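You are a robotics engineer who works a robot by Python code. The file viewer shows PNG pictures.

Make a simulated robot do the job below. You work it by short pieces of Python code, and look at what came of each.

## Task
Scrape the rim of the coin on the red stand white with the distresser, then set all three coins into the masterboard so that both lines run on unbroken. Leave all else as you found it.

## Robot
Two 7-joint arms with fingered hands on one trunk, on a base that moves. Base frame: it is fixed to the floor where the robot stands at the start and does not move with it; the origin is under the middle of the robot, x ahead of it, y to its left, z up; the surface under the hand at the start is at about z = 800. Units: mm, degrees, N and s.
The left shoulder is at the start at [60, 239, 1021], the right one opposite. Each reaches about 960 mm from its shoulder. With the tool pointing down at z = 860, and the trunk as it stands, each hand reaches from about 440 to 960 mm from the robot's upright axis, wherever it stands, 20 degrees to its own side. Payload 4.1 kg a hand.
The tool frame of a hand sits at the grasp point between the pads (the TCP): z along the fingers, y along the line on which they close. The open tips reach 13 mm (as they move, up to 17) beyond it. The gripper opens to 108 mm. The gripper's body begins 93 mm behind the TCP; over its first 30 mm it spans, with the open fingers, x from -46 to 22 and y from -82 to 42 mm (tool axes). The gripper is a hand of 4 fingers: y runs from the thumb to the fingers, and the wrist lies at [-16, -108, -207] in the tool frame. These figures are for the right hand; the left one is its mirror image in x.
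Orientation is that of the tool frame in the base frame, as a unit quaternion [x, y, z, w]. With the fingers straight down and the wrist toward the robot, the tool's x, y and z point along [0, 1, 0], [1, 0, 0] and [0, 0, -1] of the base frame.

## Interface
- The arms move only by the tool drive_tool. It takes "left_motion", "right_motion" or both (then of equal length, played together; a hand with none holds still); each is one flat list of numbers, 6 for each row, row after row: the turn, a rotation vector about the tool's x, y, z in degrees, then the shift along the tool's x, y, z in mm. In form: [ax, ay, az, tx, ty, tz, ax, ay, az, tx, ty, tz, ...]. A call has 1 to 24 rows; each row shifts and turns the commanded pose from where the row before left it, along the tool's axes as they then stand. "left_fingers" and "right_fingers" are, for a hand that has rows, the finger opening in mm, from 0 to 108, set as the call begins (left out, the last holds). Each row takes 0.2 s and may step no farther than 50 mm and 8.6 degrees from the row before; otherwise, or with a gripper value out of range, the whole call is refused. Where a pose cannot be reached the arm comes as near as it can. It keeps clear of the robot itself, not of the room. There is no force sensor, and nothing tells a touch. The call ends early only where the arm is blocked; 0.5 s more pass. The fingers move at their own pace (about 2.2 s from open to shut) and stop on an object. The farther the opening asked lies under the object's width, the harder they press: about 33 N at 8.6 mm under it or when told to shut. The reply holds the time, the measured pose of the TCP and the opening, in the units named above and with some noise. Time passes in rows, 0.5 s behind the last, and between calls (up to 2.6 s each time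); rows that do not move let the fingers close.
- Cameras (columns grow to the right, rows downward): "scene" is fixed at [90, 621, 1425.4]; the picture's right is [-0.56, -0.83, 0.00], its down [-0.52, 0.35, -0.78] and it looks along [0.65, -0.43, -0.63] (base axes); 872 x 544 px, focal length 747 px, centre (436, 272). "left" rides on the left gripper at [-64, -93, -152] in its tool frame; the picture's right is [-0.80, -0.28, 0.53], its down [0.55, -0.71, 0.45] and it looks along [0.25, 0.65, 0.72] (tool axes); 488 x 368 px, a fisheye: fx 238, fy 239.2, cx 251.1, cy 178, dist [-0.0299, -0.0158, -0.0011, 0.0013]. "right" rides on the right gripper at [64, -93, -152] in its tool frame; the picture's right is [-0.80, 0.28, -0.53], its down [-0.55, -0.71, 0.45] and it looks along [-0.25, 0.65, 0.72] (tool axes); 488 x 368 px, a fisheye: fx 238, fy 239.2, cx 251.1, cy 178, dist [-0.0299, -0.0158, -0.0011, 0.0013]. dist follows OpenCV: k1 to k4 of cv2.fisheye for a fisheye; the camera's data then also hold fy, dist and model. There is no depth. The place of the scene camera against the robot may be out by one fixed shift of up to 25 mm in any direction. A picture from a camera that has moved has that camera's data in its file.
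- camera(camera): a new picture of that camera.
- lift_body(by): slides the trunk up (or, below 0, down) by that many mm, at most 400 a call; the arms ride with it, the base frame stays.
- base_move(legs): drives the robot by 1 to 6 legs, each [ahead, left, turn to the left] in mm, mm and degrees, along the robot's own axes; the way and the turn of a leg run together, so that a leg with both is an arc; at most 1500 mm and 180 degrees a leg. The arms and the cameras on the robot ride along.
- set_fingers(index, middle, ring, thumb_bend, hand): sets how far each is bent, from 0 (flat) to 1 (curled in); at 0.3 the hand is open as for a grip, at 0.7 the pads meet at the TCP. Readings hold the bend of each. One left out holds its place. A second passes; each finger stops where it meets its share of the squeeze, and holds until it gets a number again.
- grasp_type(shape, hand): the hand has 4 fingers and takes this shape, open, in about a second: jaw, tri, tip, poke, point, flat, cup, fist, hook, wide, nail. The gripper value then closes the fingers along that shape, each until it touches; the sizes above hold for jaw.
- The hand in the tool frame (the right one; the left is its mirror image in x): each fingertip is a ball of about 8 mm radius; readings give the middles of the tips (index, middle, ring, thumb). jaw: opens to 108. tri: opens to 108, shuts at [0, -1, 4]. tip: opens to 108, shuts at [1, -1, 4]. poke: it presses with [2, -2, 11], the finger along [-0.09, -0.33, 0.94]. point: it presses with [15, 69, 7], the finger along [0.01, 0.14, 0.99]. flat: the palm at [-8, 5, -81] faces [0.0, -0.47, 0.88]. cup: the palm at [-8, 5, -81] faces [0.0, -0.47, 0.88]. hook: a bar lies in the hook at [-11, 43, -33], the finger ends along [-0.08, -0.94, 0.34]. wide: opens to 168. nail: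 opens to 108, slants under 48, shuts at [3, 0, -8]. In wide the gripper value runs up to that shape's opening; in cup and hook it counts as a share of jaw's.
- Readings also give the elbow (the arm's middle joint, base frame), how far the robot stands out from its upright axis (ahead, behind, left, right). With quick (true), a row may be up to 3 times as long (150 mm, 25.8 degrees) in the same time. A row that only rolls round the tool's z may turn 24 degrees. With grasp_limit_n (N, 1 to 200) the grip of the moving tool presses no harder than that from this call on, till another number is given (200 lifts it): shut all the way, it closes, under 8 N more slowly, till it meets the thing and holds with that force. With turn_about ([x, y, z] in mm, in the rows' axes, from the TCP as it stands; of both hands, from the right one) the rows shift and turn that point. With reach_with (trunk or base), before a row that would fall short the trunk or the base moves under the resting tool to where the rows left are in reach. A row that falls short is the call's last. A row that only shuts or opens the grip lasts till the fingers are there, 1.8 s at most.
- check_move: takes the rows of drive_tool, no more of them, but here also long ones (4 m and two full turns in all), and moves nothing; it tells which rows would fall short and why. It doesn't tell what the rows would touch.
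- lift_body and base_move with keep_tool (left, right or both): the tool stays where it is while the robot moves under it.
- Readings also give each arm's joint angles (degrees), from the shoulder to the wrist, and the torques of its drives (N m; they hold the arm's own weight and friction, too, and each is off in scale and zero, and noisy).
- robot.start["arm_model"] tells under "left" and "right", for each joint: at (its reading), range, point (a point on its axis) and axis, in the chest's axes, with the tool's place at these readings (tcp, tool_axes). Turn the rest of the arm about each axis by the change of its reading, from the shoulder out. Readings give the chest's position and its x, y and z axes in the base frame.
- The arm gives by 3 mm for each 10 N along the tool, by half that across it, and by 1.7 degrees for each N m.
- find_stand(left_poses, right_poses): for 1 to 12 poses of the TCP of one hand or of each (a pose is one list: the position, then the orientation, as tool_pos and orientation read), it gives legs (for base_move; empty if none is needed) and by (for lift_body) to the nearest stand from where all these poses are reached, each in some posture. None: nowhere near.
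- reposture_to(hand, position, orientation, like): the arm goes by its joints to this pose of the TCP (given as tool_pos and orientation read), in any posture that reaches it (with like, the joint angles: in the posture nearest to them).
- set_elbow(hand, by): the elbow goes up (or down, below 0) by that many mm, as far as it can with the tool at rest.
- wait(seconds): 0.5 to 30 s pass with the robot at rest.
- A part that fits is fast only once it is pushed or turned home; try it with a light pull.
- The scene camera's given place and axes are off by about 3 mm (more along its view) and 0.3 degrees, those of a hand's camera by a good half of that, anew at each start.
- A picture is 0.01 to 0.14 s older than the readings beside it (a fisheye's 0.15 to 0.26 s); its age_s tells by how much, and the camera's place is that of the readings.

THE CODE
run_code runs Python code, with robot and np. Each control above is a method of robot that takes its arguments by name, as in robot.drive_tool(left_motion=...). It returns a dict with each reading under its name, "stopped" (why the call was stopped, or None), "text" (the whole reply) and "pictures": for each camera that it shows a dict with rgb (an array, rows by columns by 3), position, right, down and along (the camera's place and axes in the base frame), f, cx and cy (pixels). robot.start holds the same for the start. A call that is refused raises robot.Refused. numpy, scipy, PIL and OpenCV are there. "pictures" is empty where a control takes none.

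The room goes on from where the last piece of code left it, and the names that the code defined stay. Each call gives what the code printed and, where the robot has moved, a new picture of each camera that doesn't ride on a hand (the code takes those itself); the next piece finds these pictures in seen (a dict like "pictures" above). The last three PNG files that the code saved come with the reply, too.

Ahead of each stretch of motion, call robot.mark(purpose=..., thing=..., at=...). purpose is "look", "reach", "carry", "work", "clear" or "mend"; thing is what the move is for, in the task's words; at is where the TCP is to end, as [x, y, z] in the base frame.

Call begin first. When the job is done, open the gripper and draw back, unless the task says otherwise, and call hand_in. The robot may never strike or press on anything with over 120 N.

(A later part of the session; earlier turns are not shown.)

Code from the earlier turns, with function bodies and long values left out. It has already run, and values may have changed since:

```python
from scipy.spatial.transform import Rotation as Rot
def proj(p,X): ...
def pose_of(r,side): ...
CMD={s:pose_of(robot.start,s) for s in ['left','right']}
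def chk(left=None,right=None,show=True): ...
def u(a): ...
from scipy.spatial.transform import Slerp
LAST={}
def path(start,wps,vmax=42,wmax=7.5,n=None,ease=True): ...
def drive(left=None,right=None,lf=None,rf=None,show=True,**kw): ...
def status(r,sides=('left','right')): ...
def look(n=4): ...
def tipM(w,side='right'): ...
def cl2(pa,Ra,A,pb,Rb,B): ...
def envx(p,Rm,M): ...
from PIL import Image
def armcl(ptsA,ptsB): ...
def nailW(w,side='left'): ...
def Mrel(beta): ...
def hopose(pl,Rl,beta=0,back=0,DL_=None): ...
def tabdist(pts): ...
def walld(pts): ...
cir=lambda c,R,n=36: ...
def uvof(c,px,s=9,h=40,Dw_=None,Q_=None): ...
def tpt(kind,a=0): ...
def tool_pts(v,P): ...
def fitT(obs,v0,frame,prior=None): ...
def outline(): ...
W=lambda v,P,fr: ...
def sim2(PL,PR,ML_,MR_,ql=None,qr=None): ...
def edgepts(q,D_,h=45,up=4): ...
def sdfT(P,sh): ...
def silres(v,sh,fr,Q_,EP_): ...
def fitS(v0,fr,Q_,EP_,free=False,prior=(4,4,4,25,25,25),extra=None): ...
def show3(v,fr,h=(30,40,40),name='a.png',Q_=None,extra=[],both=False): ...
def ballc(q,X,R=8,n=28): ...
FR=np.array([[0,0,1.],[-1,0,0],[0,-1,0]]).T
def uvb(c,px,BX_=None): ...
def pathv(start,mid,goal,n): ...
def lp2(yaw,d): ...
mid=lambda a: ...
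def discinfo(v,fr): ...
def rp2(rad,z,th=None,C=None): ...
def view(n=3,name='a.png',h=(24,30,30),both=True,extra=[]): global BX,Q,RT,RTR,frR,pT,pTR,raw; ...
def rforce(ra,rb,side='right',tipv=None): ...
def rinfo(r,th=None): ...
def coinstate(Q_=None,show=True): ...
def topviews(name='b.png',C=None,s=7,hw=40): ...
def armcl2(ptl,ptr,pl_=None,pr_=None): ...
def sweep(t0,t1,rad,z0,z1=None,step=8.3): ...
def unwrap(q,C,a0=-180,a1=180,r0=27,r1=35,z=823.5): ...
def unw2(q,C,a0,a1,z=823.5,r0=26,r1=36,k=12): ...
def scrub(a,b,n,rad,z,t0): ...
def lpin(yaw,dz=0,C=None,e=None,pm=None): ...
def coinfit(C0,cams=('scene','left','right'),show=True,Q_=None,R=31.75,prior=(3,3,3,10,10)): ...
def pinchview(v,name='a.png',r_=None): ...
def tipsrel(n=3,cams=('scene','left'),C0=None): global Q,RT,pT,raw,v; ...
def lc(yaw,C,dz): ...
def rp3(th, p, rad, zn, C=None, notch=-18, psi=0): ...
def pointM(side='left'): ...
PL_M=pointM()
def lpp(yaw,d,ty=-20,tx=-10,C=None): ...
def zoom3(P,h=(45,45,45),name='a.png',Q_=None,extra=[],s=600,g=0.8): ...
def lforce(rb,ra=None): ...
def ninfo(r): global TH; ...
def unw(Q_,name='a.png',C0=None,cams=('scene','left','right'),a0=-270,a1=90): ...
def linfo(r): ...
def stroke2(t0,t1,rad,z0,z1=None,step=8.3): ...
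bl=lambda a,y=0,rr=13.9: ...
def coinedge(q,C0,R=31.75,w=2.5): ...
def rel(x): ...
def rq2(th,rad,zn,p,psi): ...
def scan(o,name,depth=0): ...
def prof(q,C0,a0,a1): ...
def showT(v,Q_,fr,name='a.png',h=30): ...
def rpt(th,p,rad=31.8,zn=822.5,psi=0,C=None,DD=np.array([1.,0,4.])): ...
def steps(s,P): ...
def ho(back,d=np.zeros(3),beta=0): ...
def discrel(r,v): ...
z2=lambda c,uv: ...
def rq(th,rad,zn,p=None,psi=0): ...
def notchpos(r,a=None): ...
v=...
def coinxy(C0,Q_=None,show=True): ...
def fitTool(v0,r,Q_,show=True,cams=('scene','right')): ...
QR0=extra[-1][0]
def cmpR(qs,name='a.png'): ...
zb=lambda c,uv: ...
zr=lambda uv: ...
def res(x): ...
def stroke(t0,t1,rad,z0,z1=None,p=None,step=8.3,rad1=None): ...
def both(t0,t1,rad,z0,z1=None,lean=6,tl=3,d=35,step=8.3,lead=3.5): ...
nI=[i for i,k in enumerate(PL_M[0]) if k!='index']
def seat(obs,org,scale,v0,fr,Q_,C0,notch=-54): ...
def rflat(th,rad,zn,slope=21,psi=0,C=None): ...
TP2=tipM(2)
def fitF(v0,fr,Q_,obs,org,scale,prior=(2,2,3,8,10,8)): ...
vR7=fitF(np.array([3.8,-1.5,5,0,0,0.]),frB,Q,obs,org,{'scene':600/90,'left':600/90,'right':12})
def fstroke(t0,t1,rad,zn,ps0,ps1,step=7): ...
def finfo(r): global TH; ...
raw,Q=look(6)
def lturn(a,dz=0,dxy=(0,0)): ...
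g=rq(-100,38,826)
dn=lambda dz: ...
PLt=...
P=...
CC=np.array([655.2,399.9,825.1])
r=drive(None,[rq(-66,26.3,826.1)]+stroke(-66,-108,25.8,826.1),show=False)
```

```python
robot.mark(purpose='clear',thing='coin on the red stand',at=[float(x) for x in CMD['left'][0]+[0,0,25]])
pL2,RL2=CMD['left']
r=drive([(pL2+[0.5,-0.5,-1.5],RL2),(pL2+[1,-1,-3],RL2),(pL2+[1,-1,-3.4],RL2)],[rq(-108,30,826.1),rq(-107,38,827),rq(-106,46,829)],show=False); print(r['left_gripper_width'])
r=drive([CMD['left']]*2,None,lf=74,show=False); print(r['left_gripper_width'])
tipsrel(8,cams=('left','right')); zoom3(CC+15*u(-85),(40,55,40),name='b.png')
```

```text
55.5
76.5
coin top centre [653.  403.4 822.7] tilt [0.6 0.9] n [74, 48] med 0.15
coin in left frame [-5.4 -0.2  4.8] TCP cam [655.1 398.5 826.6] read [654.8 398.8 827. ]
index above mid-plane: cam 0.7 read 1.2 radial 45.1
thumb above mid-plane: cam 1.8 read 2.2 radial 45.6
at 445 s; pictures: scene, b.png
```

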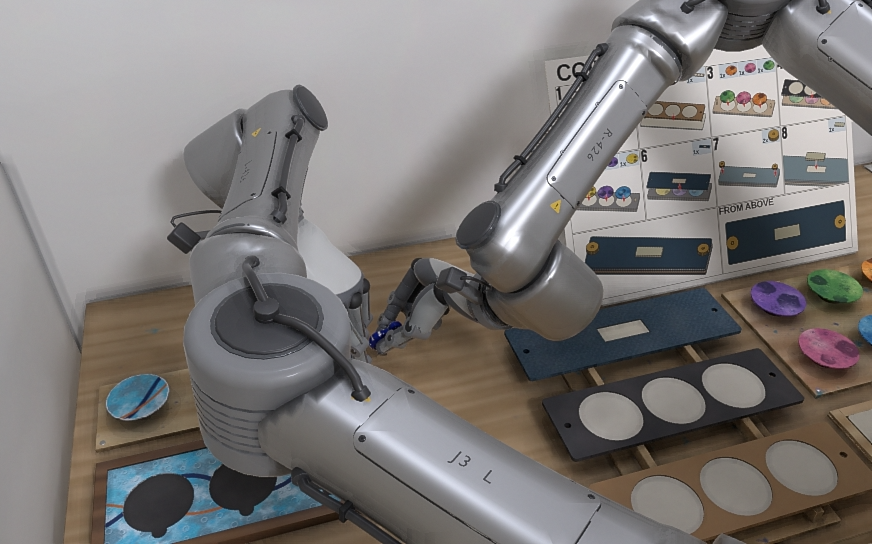

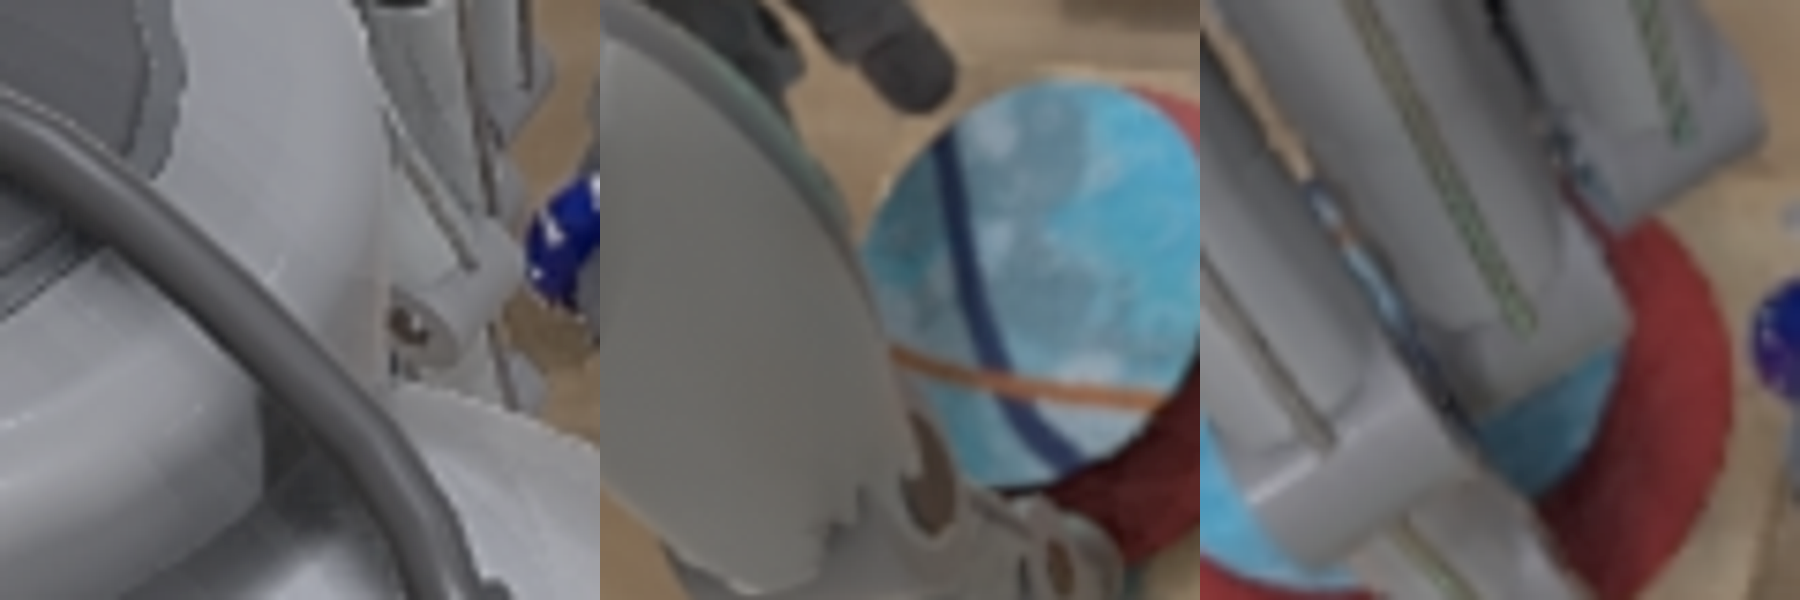

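```python
CC=np.array([653.0,403.4,822.5]); LY=-60; LT=-10
gl=lpp(LY,-24,LT,C=CC); p0,R0_=CMD['left']; Ls=Slerp([0,1],Rot.from_matrix([R0_,gl[1]]))
PL=[(p0+[0,0,5],R0_),(p0+[0,0,16],R0_)]+path((p0+[0,0,16],R0_),[(np.array([652,408,868.]),Ls(0.25).as_matrix()),(np.array([640,440,872.]),Ls(0.75).as_matrix()),(gl[0]+[0,0,22],gl[1])],n=15)
PR=path(CMD['right'],[rq(-100,72,845)],n=4)
print(steps('left',PL)); ql,qr=sim2(PL,PR,tipM(76,'left'),TP2); chk(PL,PR+[PR[-1]]*(len(PL)-len(PR)))
```

```text
(np.float64(7.4), np.float64(11.0))
0 e 0 0 m 4 31 hh 26.5 curl thumb env 5.4 coinR 22.5 table card 204 tab 220 wall 230 arms 274
1 e 0 0 m 3 30 hh 35.5 curl thumb env 11.0 coinR 27.9 table card 201 tab 231 wall 230 arms 286
2 e 0 0 m 3 29 hh 41.1 curl thumb env 13.6 coinR 31.5 album card 197 tab 234 wall 224 arms 300
3 e 0 0 m 5 29 hh 46.3 index thumb env 19.8 coinR 30.7 album card 195 tab 240 wall 212 arms 314
4 e 0 0 m 7 29 hh 45.8 index thumb env 27.6 coinR 30.7 album card 195 tab 247 wall 196 arms 328
5 e 0 0 m 10 29 hh 46.1 index thumb env 32.3 coinR 30.7 album card 195 tab 250 wall 181 arms 341
6 e 0 0 m 14 29 hh 46.4 index thumb env 33.7 coinR 30.7 album card 195 tab 249 wall 168 arms 354
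7 e 0 0 m 19 29 hh 48.0 index thumb env 35.4 coinR 30.7 album card 195 tab 247 wall 155 arms 367
8 e 0 0 m 23 29 hh 50.4 index thumb env 35.5 coinM 30.7 album card 195 tab 246 wall 143 arms 380
9 e 0 0 m 22 29 hh 54.0 index thumb env 34.2 coinM 30.7 album card 195 tab 244 wall 133 arms 392
10 e 0 0 m 21 29 hh 58.7 index thumb env 34.0 coinM 30.7 album card 195 tab 243 wall 125 arms 402
11 e 0 0 m 21 29 hh 64.2 index thumb env 34.8 coinM 30.7 album card 195 tab 241 wall 118 arms 411
12 e 0 0 m 20 29 hh 70.7 index thumb env 36.6 coinM 30.7 album card 195 tab 240 wall 112 arms 417
13 e 0 0 m 21 29 hh 78.5 index thumb env 38.6 coinM 30.7 album card 195 tab 237 wall 108 arms 423
14 e 0 0 m 21 29 hh 87.9 index thumb env 34.5 frame 30.7 album card 195 tab 232 wall 104 arms 426
15 e 0 0 m 22 29 hh 95.9 index thumb env 31.3 frame 30.7 album card 195 tab 229 wall 103 arms 428
16 e 0 0 m 23 29 hh 99.9 index thumb env 29.9 frame 30.7 album card 195 tab 227 wall 102 arms 428
every row is in reach
left fingertips at the last pose, as now bent (base frame): [[651.0, 429.0, 866.0], [638.0, 488.0, 910.0], [653.0, 501.0, 915.0], [611.0, 507.0, 852.0]]
right fingertips at the last pose, as now bent (base frame): [[645.0, 316.0, 846.0], [623.0, 268.0, 889.0], [615.0, 250.0, 882.0], [629.0, 318.0, 844.0]]
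at 445 s; pictures: scene
```

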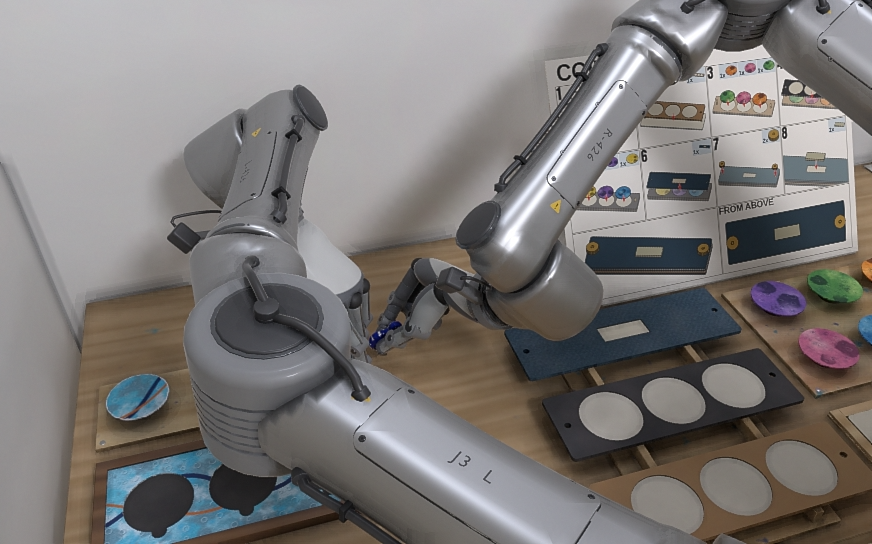

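```python
robot.mark(purpose='reach',thing='coin on the red stand',at=[float(x) for x in gl[0]])
r=drive(PL,PR,show=False)
raw,Q=look(16); CC=coinxy(CC); print(CC)
zoom3(CC,(45,45,50)); unw(Q,'b.png')
```

```text
scene [652.9 403.8] {'navy': [-146.3, 14.6], 'orange': [-72.2, 40.7]}
left [653.2 406. ] {'navy': [-146.1, -13.5, 15.2], 'orange': [-72.1, 41.1]}
right [652.8 405.9] {'navy': [-146.7, 14.7], 'orange': [-71.9, 39.8]}
[652.9 405.9 822.5]
at 449 s; pictures: scene, a.png, b.png
```

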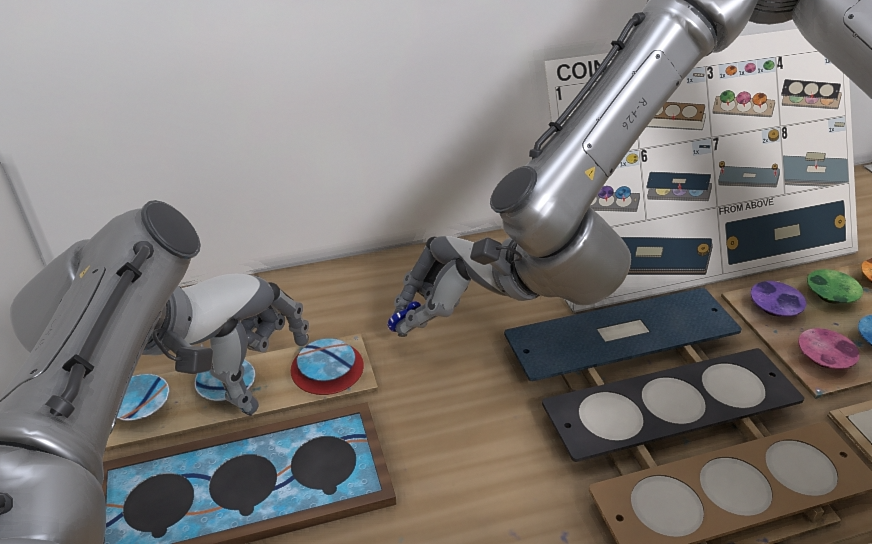

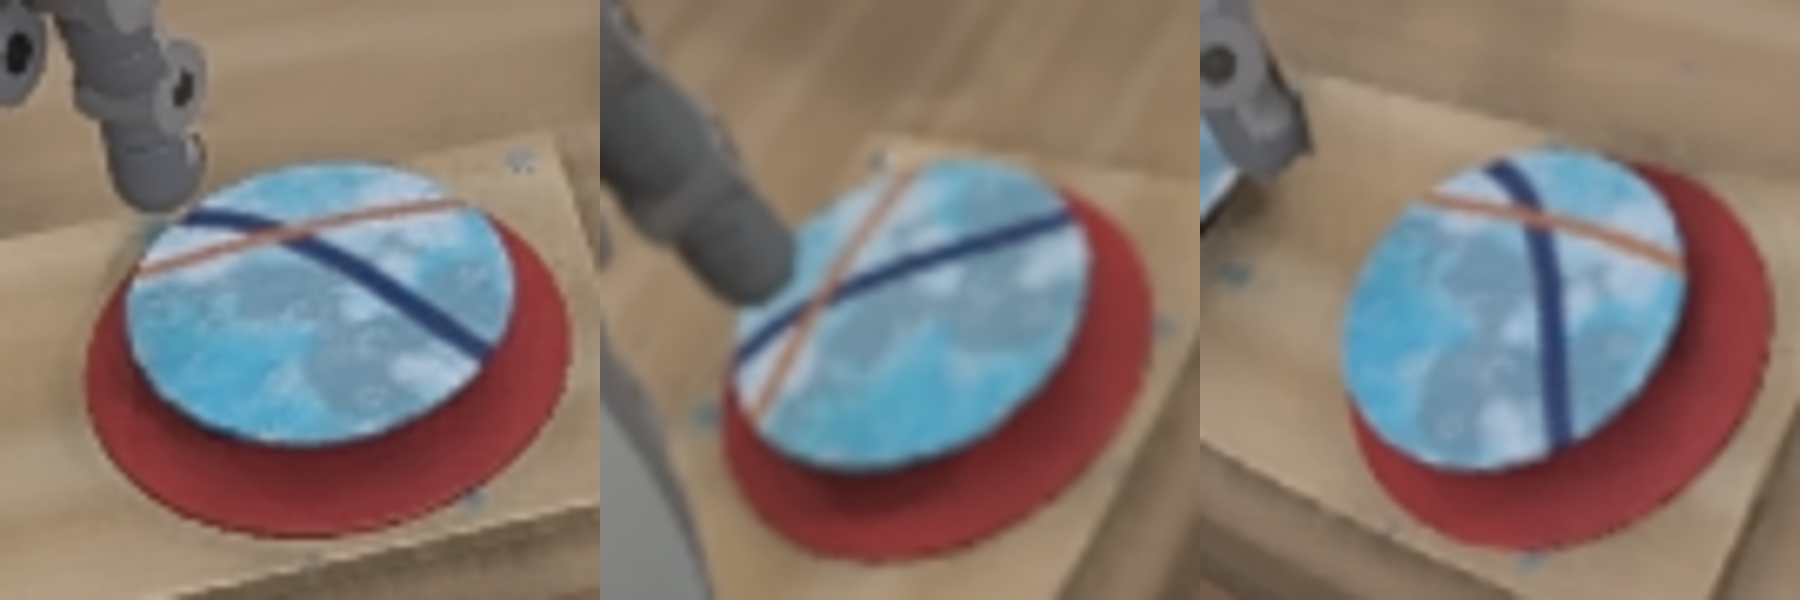

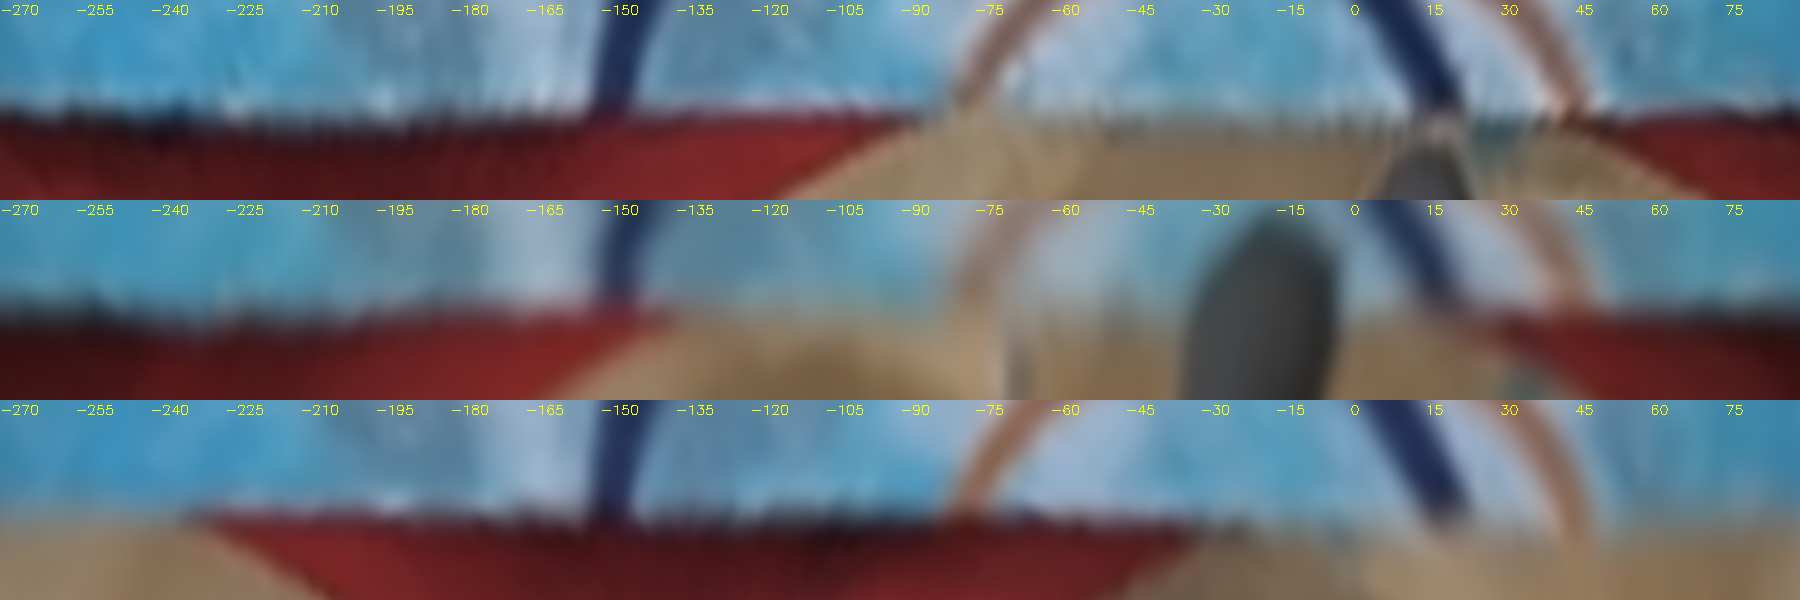

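```python
CC=np.array([653.0,404.8,822.5]); fw=u(LY); Cst=CC+[1.0,0.5,0]
def pinC(d,C=None): C=Cst if C is None else C; return C-fw*0.2*max(d-8,0)
def pinP(d,off=0): return lpp(LY,d,LT,C=pinC(d)+off)
r=robot.grasp_type(shape='point',hand='left'); LAST['r']=r; rLfree=r
PL=[pinP(d) for d in (-38,-26,-14,-6,-1,3,8,13,18,23,27,30)]
robot.mark(purpose='work',thing='rim of the coin on the red stand',at=[float(x) for x in rq(-62,30,823)[0]])
r=drive(PL,None,grasp_limit_n=200,show=False); linfo(r)
raw,Q=look(6); CC=coinxy(CC); print(CC)
eR=np.array([-1.5,0,1.6])
P=path(CMD['right'],[rq(-75,50,832),rq(-64,37,823.5)],n=8); print(steps('right',P))
ql,qr=sim2([CMD['left']],P[-2:]+[rq(-60,26,823,psi=-4)],PL_M,TP2)
```

```text
ball [653.1 403.5 829.2] F [  2.5  -7.3 -24.1] bend 0.21 tcp [629.  473.7 801.9]
scene [653.4 402.1] {'navy': [-146.4, -5.0, 22.2], 'orange': [-72.4, 21.8]}
left [653.4 400.9] {'navy': [-143.4, -56.8, -31.7, 11.1, 57.2], 'orange': [-65.7, 38.0, 62.1]}
right [653.6 402.4] {'navy': [-147.0, 15.3, 69.3], 'orange': [-72.1, 39.2]}
[653.4 402.1 822.5]
(np.float64(5.8), np.float64(10.6))
0 e 0 0 m 24 19 hh 51.7 index thumb env -8.9 coinM 10.2 plank card 98 tab 151 wall 97 arms 447
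1 e 0 0 m 24 18 hh 48.6 index thumb env -8.9 coinM 8.5 plank card 95 tab 151 wall 97 arms 446
2 e 0 0 m 24 19 hh 38.1 index thumb env -8.9 coinM 3.0 coinR card 103 tab 151 wall 97 arms 435
at 454 s; pictures: scene
```

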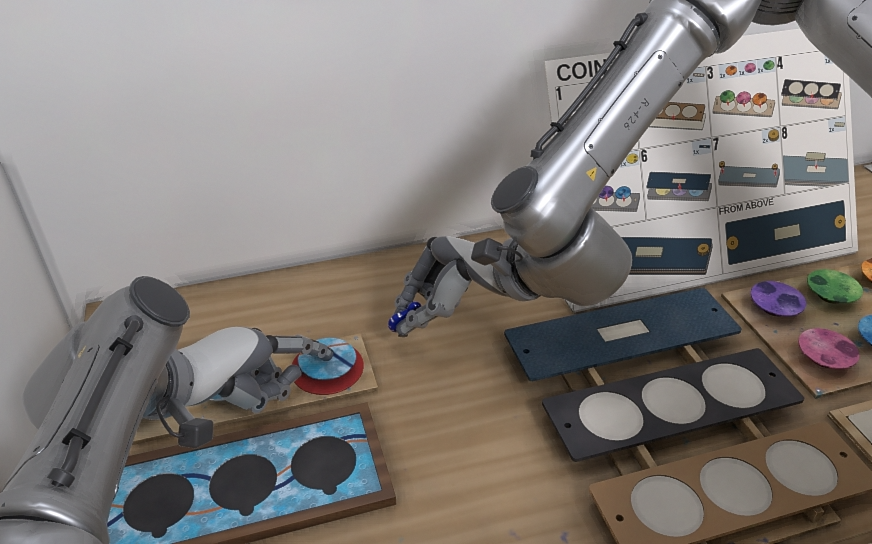

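```python
pl,Rl=pose_of(r,'left'); print(envx(pl,Rl,([PL_M[0][i] for i in nI],PL_M[1][nI])))
zoom3(np.array([675,480,830.]),(55,80,60),name='a.png')
pR,Rr=pose_of(r,'right'); frB=(pR,Rr@FR); showT(vR7,Q,frB,h=30,name='b.png'); Pz=W(vR7,np.array([[-8,0,0.]]),frB)[0]; zoom3(Pz,(30,30,30),name='c.png',g=0.6)
```

```text
(np.float64(4.1), 'coinM', 'curl')
at 454 s; pictures: a.png, b.png, c.png
```

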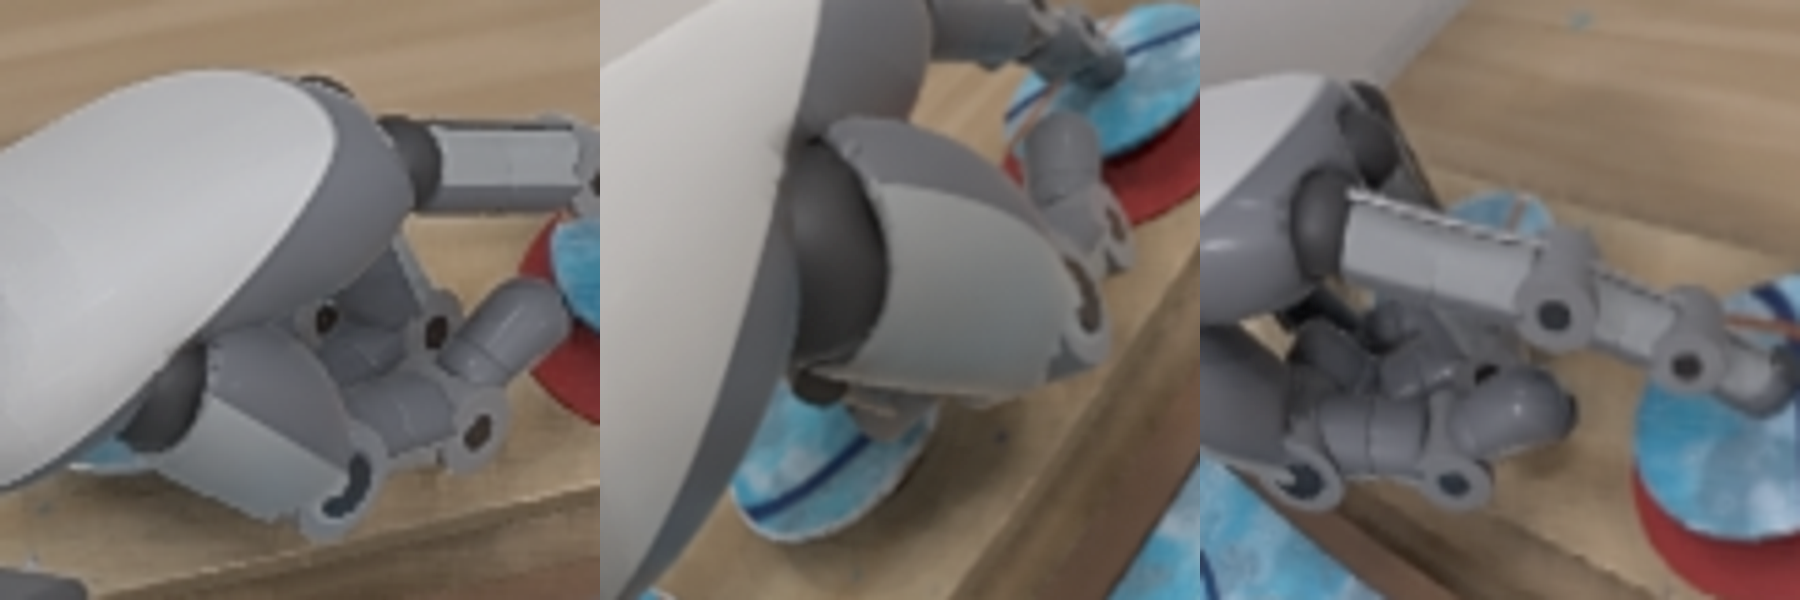

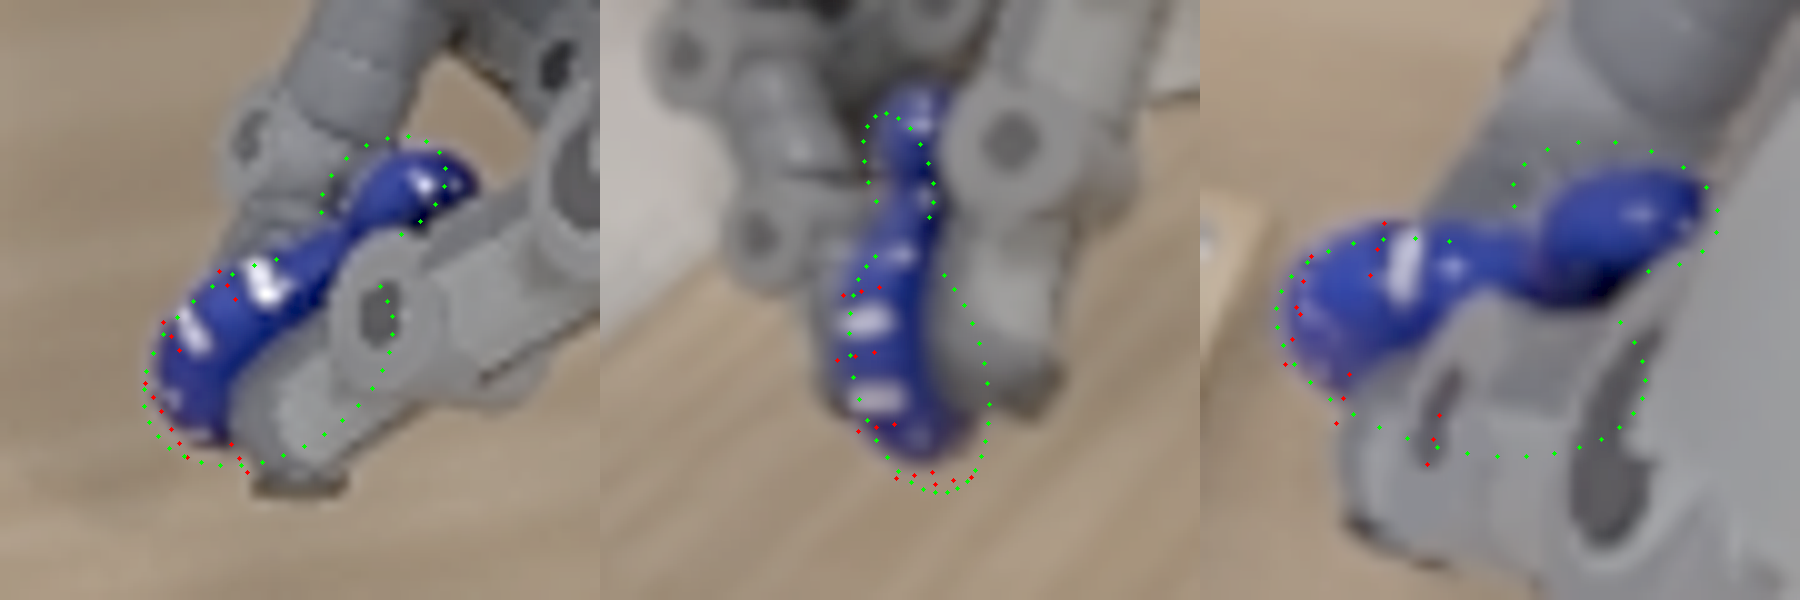

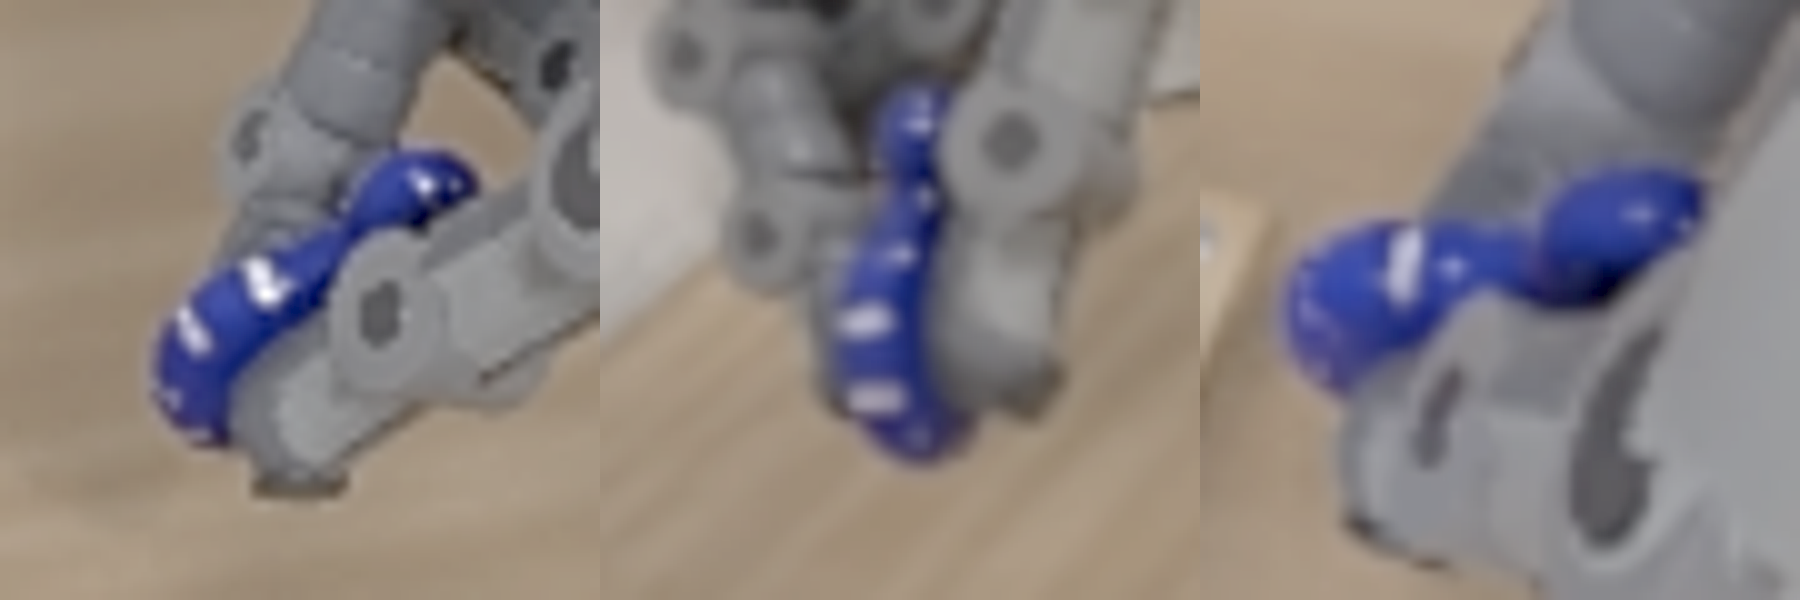

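```python
org={c:proj(Q[c],Pz)[0].astype(int)-30 for c in Q}
obs={'scene':[(bl(-126,0.3,13.8),(262,282)),(bl(-90,0.5,13.8),(191,331)),(bl(-54,2.2,13.4),(170,396)),(bl(-18,2.3,13.2),(200,435)),(np.array([-24.7,0,0.]),(412,194))],'left':[(bl(-90,0.1),(267,320)),(bl(-54,0.1),(277,398)),(np.array([-24.7,0,0]),(318,135))],'right':[(bl(-126,0.2,13.8),(206,265)),(bl(-90,2.0,13.4),(103,303)),(np.array([-24.7,0,0]),(420,222))]}
vR8=fitF(vR7,frB,Q,obs,org,{c:10 for c in Q},prior=(3,3,1.5,8,10,8))
showT(vR8,Q,frB,h=30,name='b.png'); print(r['right_fingertips'])
```

```text
[ 2.7 -2.8  4.6 -8.9 -1.3  3.6  0.6  0.1  0.2 -1.2 -0.1 -0.1] [1.5 0.9 1.  3.  1.6 1.5] rms 1.1
[[2.6, 2.9, 3.6], [-8.5, -1.8, -62.6], [-27.8, -4.4, -70.2], [-0.2, -13.5, 3.4]]
at 454 s; pictures: b.png
```

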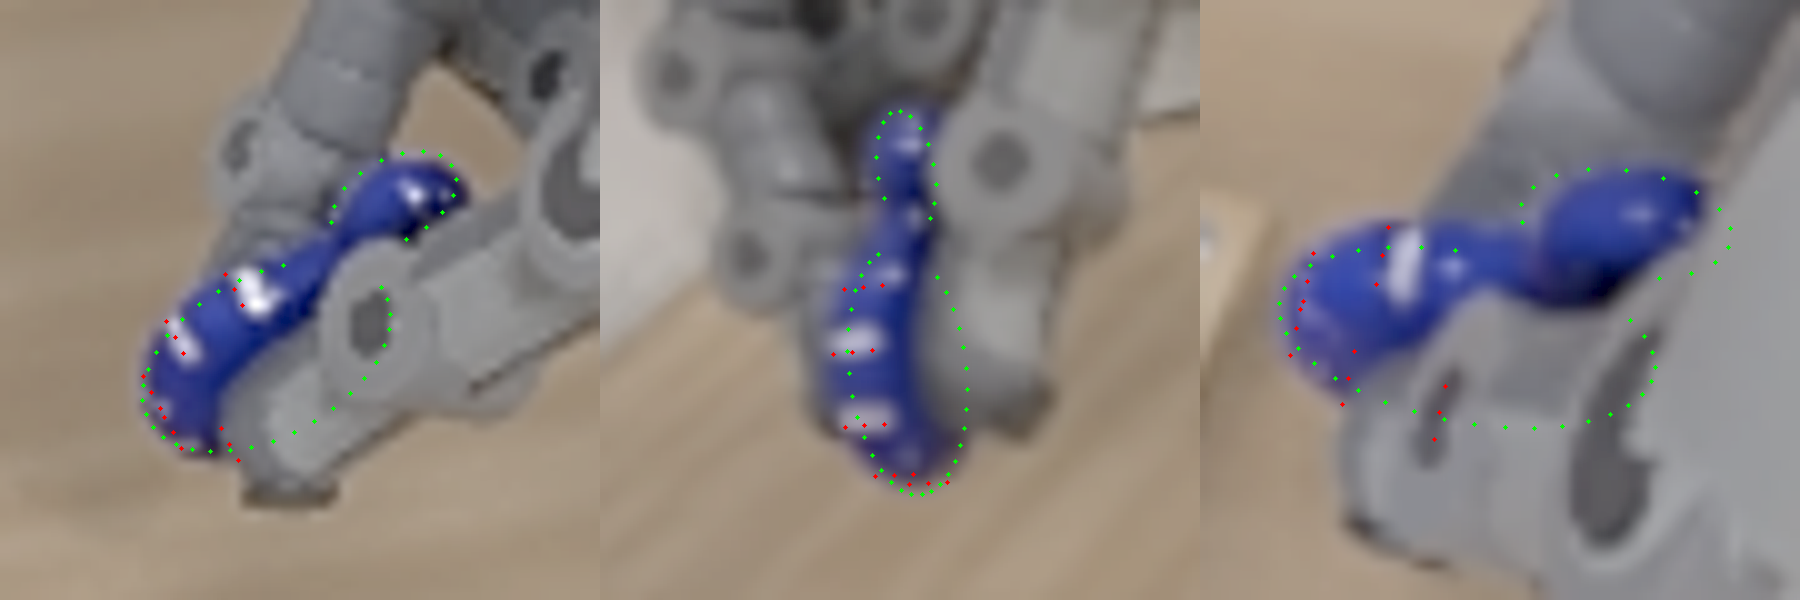

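```python
vR8=np.array([2.5,-2.2,4.8,-8,-1.5,1.0]); Rd=FR@Rot.from_rotvec(np.radians(vR8[3:])).as_matrix(); Dd=FR@vR8[:3]; PP=56
CC=np.array([653.4,402.2,822.5])
psif=lambda t:np.interp(t,[-182,-155,-78,-52],[14,0,0,-13])
def pas(t0,t1,rad,z0,z1=None,lean=3.5,tl=1.5,d=31,step=8.3,lead=2.0,ramp=2):
    n=int(np.ceil(abs(t1-t0)/step)); z1=z0 if z1 is None else z1; s=np.sign(t1-t0); L=[];R_=[]
    for i in range(1,n+1):
        t=t0+(t1-t0)*i/n; k=min(1,i/ramp)*2-1 if ramp else 1
        p,Rm=rq(t,rad,z0+(z1-z0)*i/n,psi=psif(t)); R_.append((p+lead*k*s*u(t+90),Rm))
        L.append(pinP(d,lean*u(t)-tl*k*s*u(t+90)-1.5*fw))
    return L,R_
P=path(CMD['right'],[rq(-72,50,832),rq(-55,37,823.3,psi=psif(-55))],n=8)
L1,R1=pas(-54,-118,26,823,ramp=0); L2,R2=pas(-118,-181,26,823,ramp=0)
ql,qr=sim2([L1[0],L1[0],L2[-3],L2[-1]],[P[-1],R1[0],R2[-3],R2[-1]],PL_M,TP2)
r=drive(None,P,show=False); rRfree=r; ninfo(r)
r=drive([L1[0]]*2+L1,[rq(-54,31,823,psi=psif(-54)),rq(-54,27,823,psi=psif(-54))]+R1,show=False); ninfo(r); linfo(r)
raw,Q=look(8); print(coinxy(CC,show=False)); zoom3(CC+28*u(-118),(22,22,22),g=0.6)
```

```text
0 e 0 0 m 24 8 hh 44.7 index thumb env -10.0 coinM 7.0 plank card 131 tab 150 wall 97 arms 419
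1 e 0 0 m 24 14 hh 35.2 index thumb env -10.0 coinM 1.5 coinR card 145 tab 150 wall 97 arms 409
2 e 0 0 m 24 23 hh 22.5 index thumb env -9.0 coinR -0.1 coinR card 307 tab 150 wall 99 arms 195
3 e 0 0 m 24 19 hh 18.8 index thumb env -9.0 coinR -0.1 coinR card 311 tab 150 wall 98 arms 165
notch r 36.3 th -56.0 z 823.2 err [-1.5 -1.8  1.4] F [0. 0. 0.] tips [[2.6, 2.9, 3.6], [-8.5, -1.8, -62.6], [-0.2, -13.5, 3.4]] w 1.4
notch r 29.1 th -122.5 z 823.6 err [ 3.8 -1.3  2.2] F [11.1 -1.5 -0.6] tips [[1.3, 2.4, 2.9], [-8.5, -1.8, -62.6], [-0.2, -13.5, 3.4]] w 1.9
   ball [654.4 405.7 826.9] F [ -0.5  -1.  -32.4] bend 0.26 tcp [630.  469.3 805.8]
[653.4 403.4 822.5]
at 459 s; pictures: scene, a.png
```

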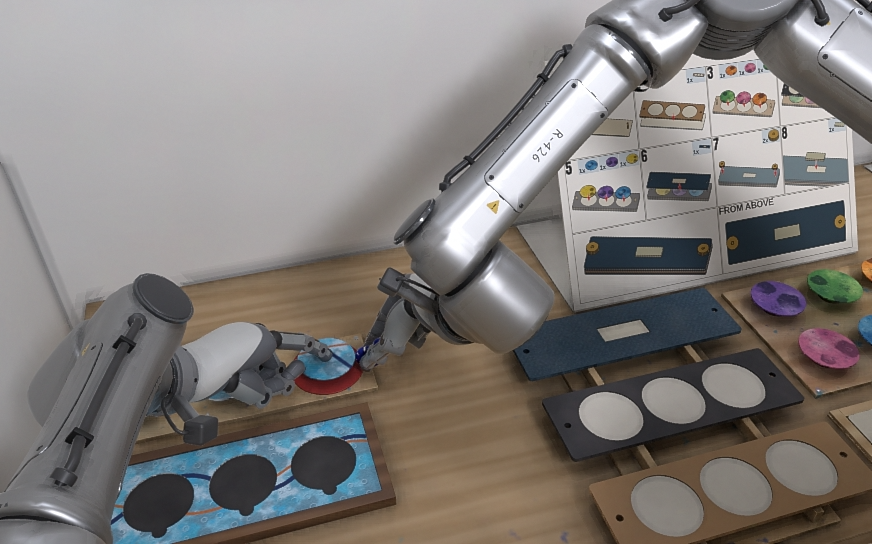

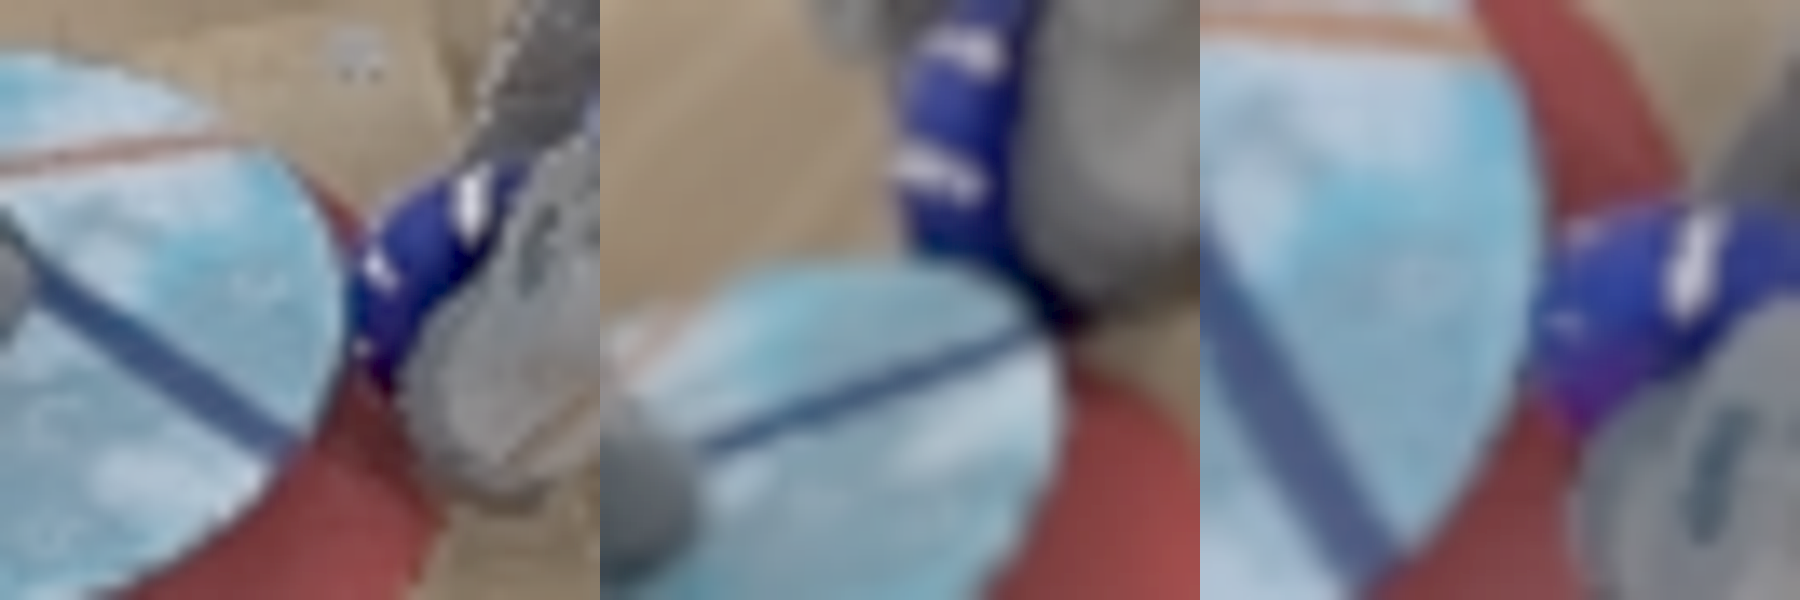

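```python
import inspect
raw,Q=look(6)
Image.fromarray(Q['scene']['rgb']).resize((1744,1088),Image.BICUBIC).save('s.png')
Image.fromarray(np.hstack([Q['left']['rgb'],Q['right']['rgb']])).resize((1854,699),Image.BICUBIC).save('h.png')
zoom3(CC+32*u(-118),(40,45,45),'a.png',g=0.7)
status(LAST['r'],['left','right'])
```

```text
t 459.2 stopped None chest [36.0, 135.5, 1017.6]
left [630.  469.3 805.8] err [ 2.5 -2.2 20.2] rot [-4.2 -2.4  0.2] w 0.0 tips [[-13.4, 70.0, -1.1], [10.6, -6.5, -59.5], [27.8, -10.9, -66.5], [-11.2, 34.4, -29.0]] bend [0.26, 0.99, 1.0, 0.99] 
   q [79.6, 67.8, -81.3, 92.2, 143.2, -45.3, -51.5] tau [5.74, 2.57, -4.19, 0.34, -3.84, -2.52, -0.5]
right [632.8 359.  824.6] err [-3.2 -2.5  2.2] rot [ 0.2  0.2 -0.1] w 1.9 tips [[1.3, 2.4, 2.9], [-8.5, -1.8, -62.6], [-27.8, -4.4, -70.2], [-0.2, -13.5, 3.4]] bend [0.71, 1.0, 1.0, 0.66] 
   q [118.3, 20.2, -110.5, 93.6, -110.8, 64.8, -12.2] tau [30.18, 6.55, 7.01, -5.68, -1.7, -1.47, 0.22]
at 459 s; pictures: s.png, h.png, a.png
```

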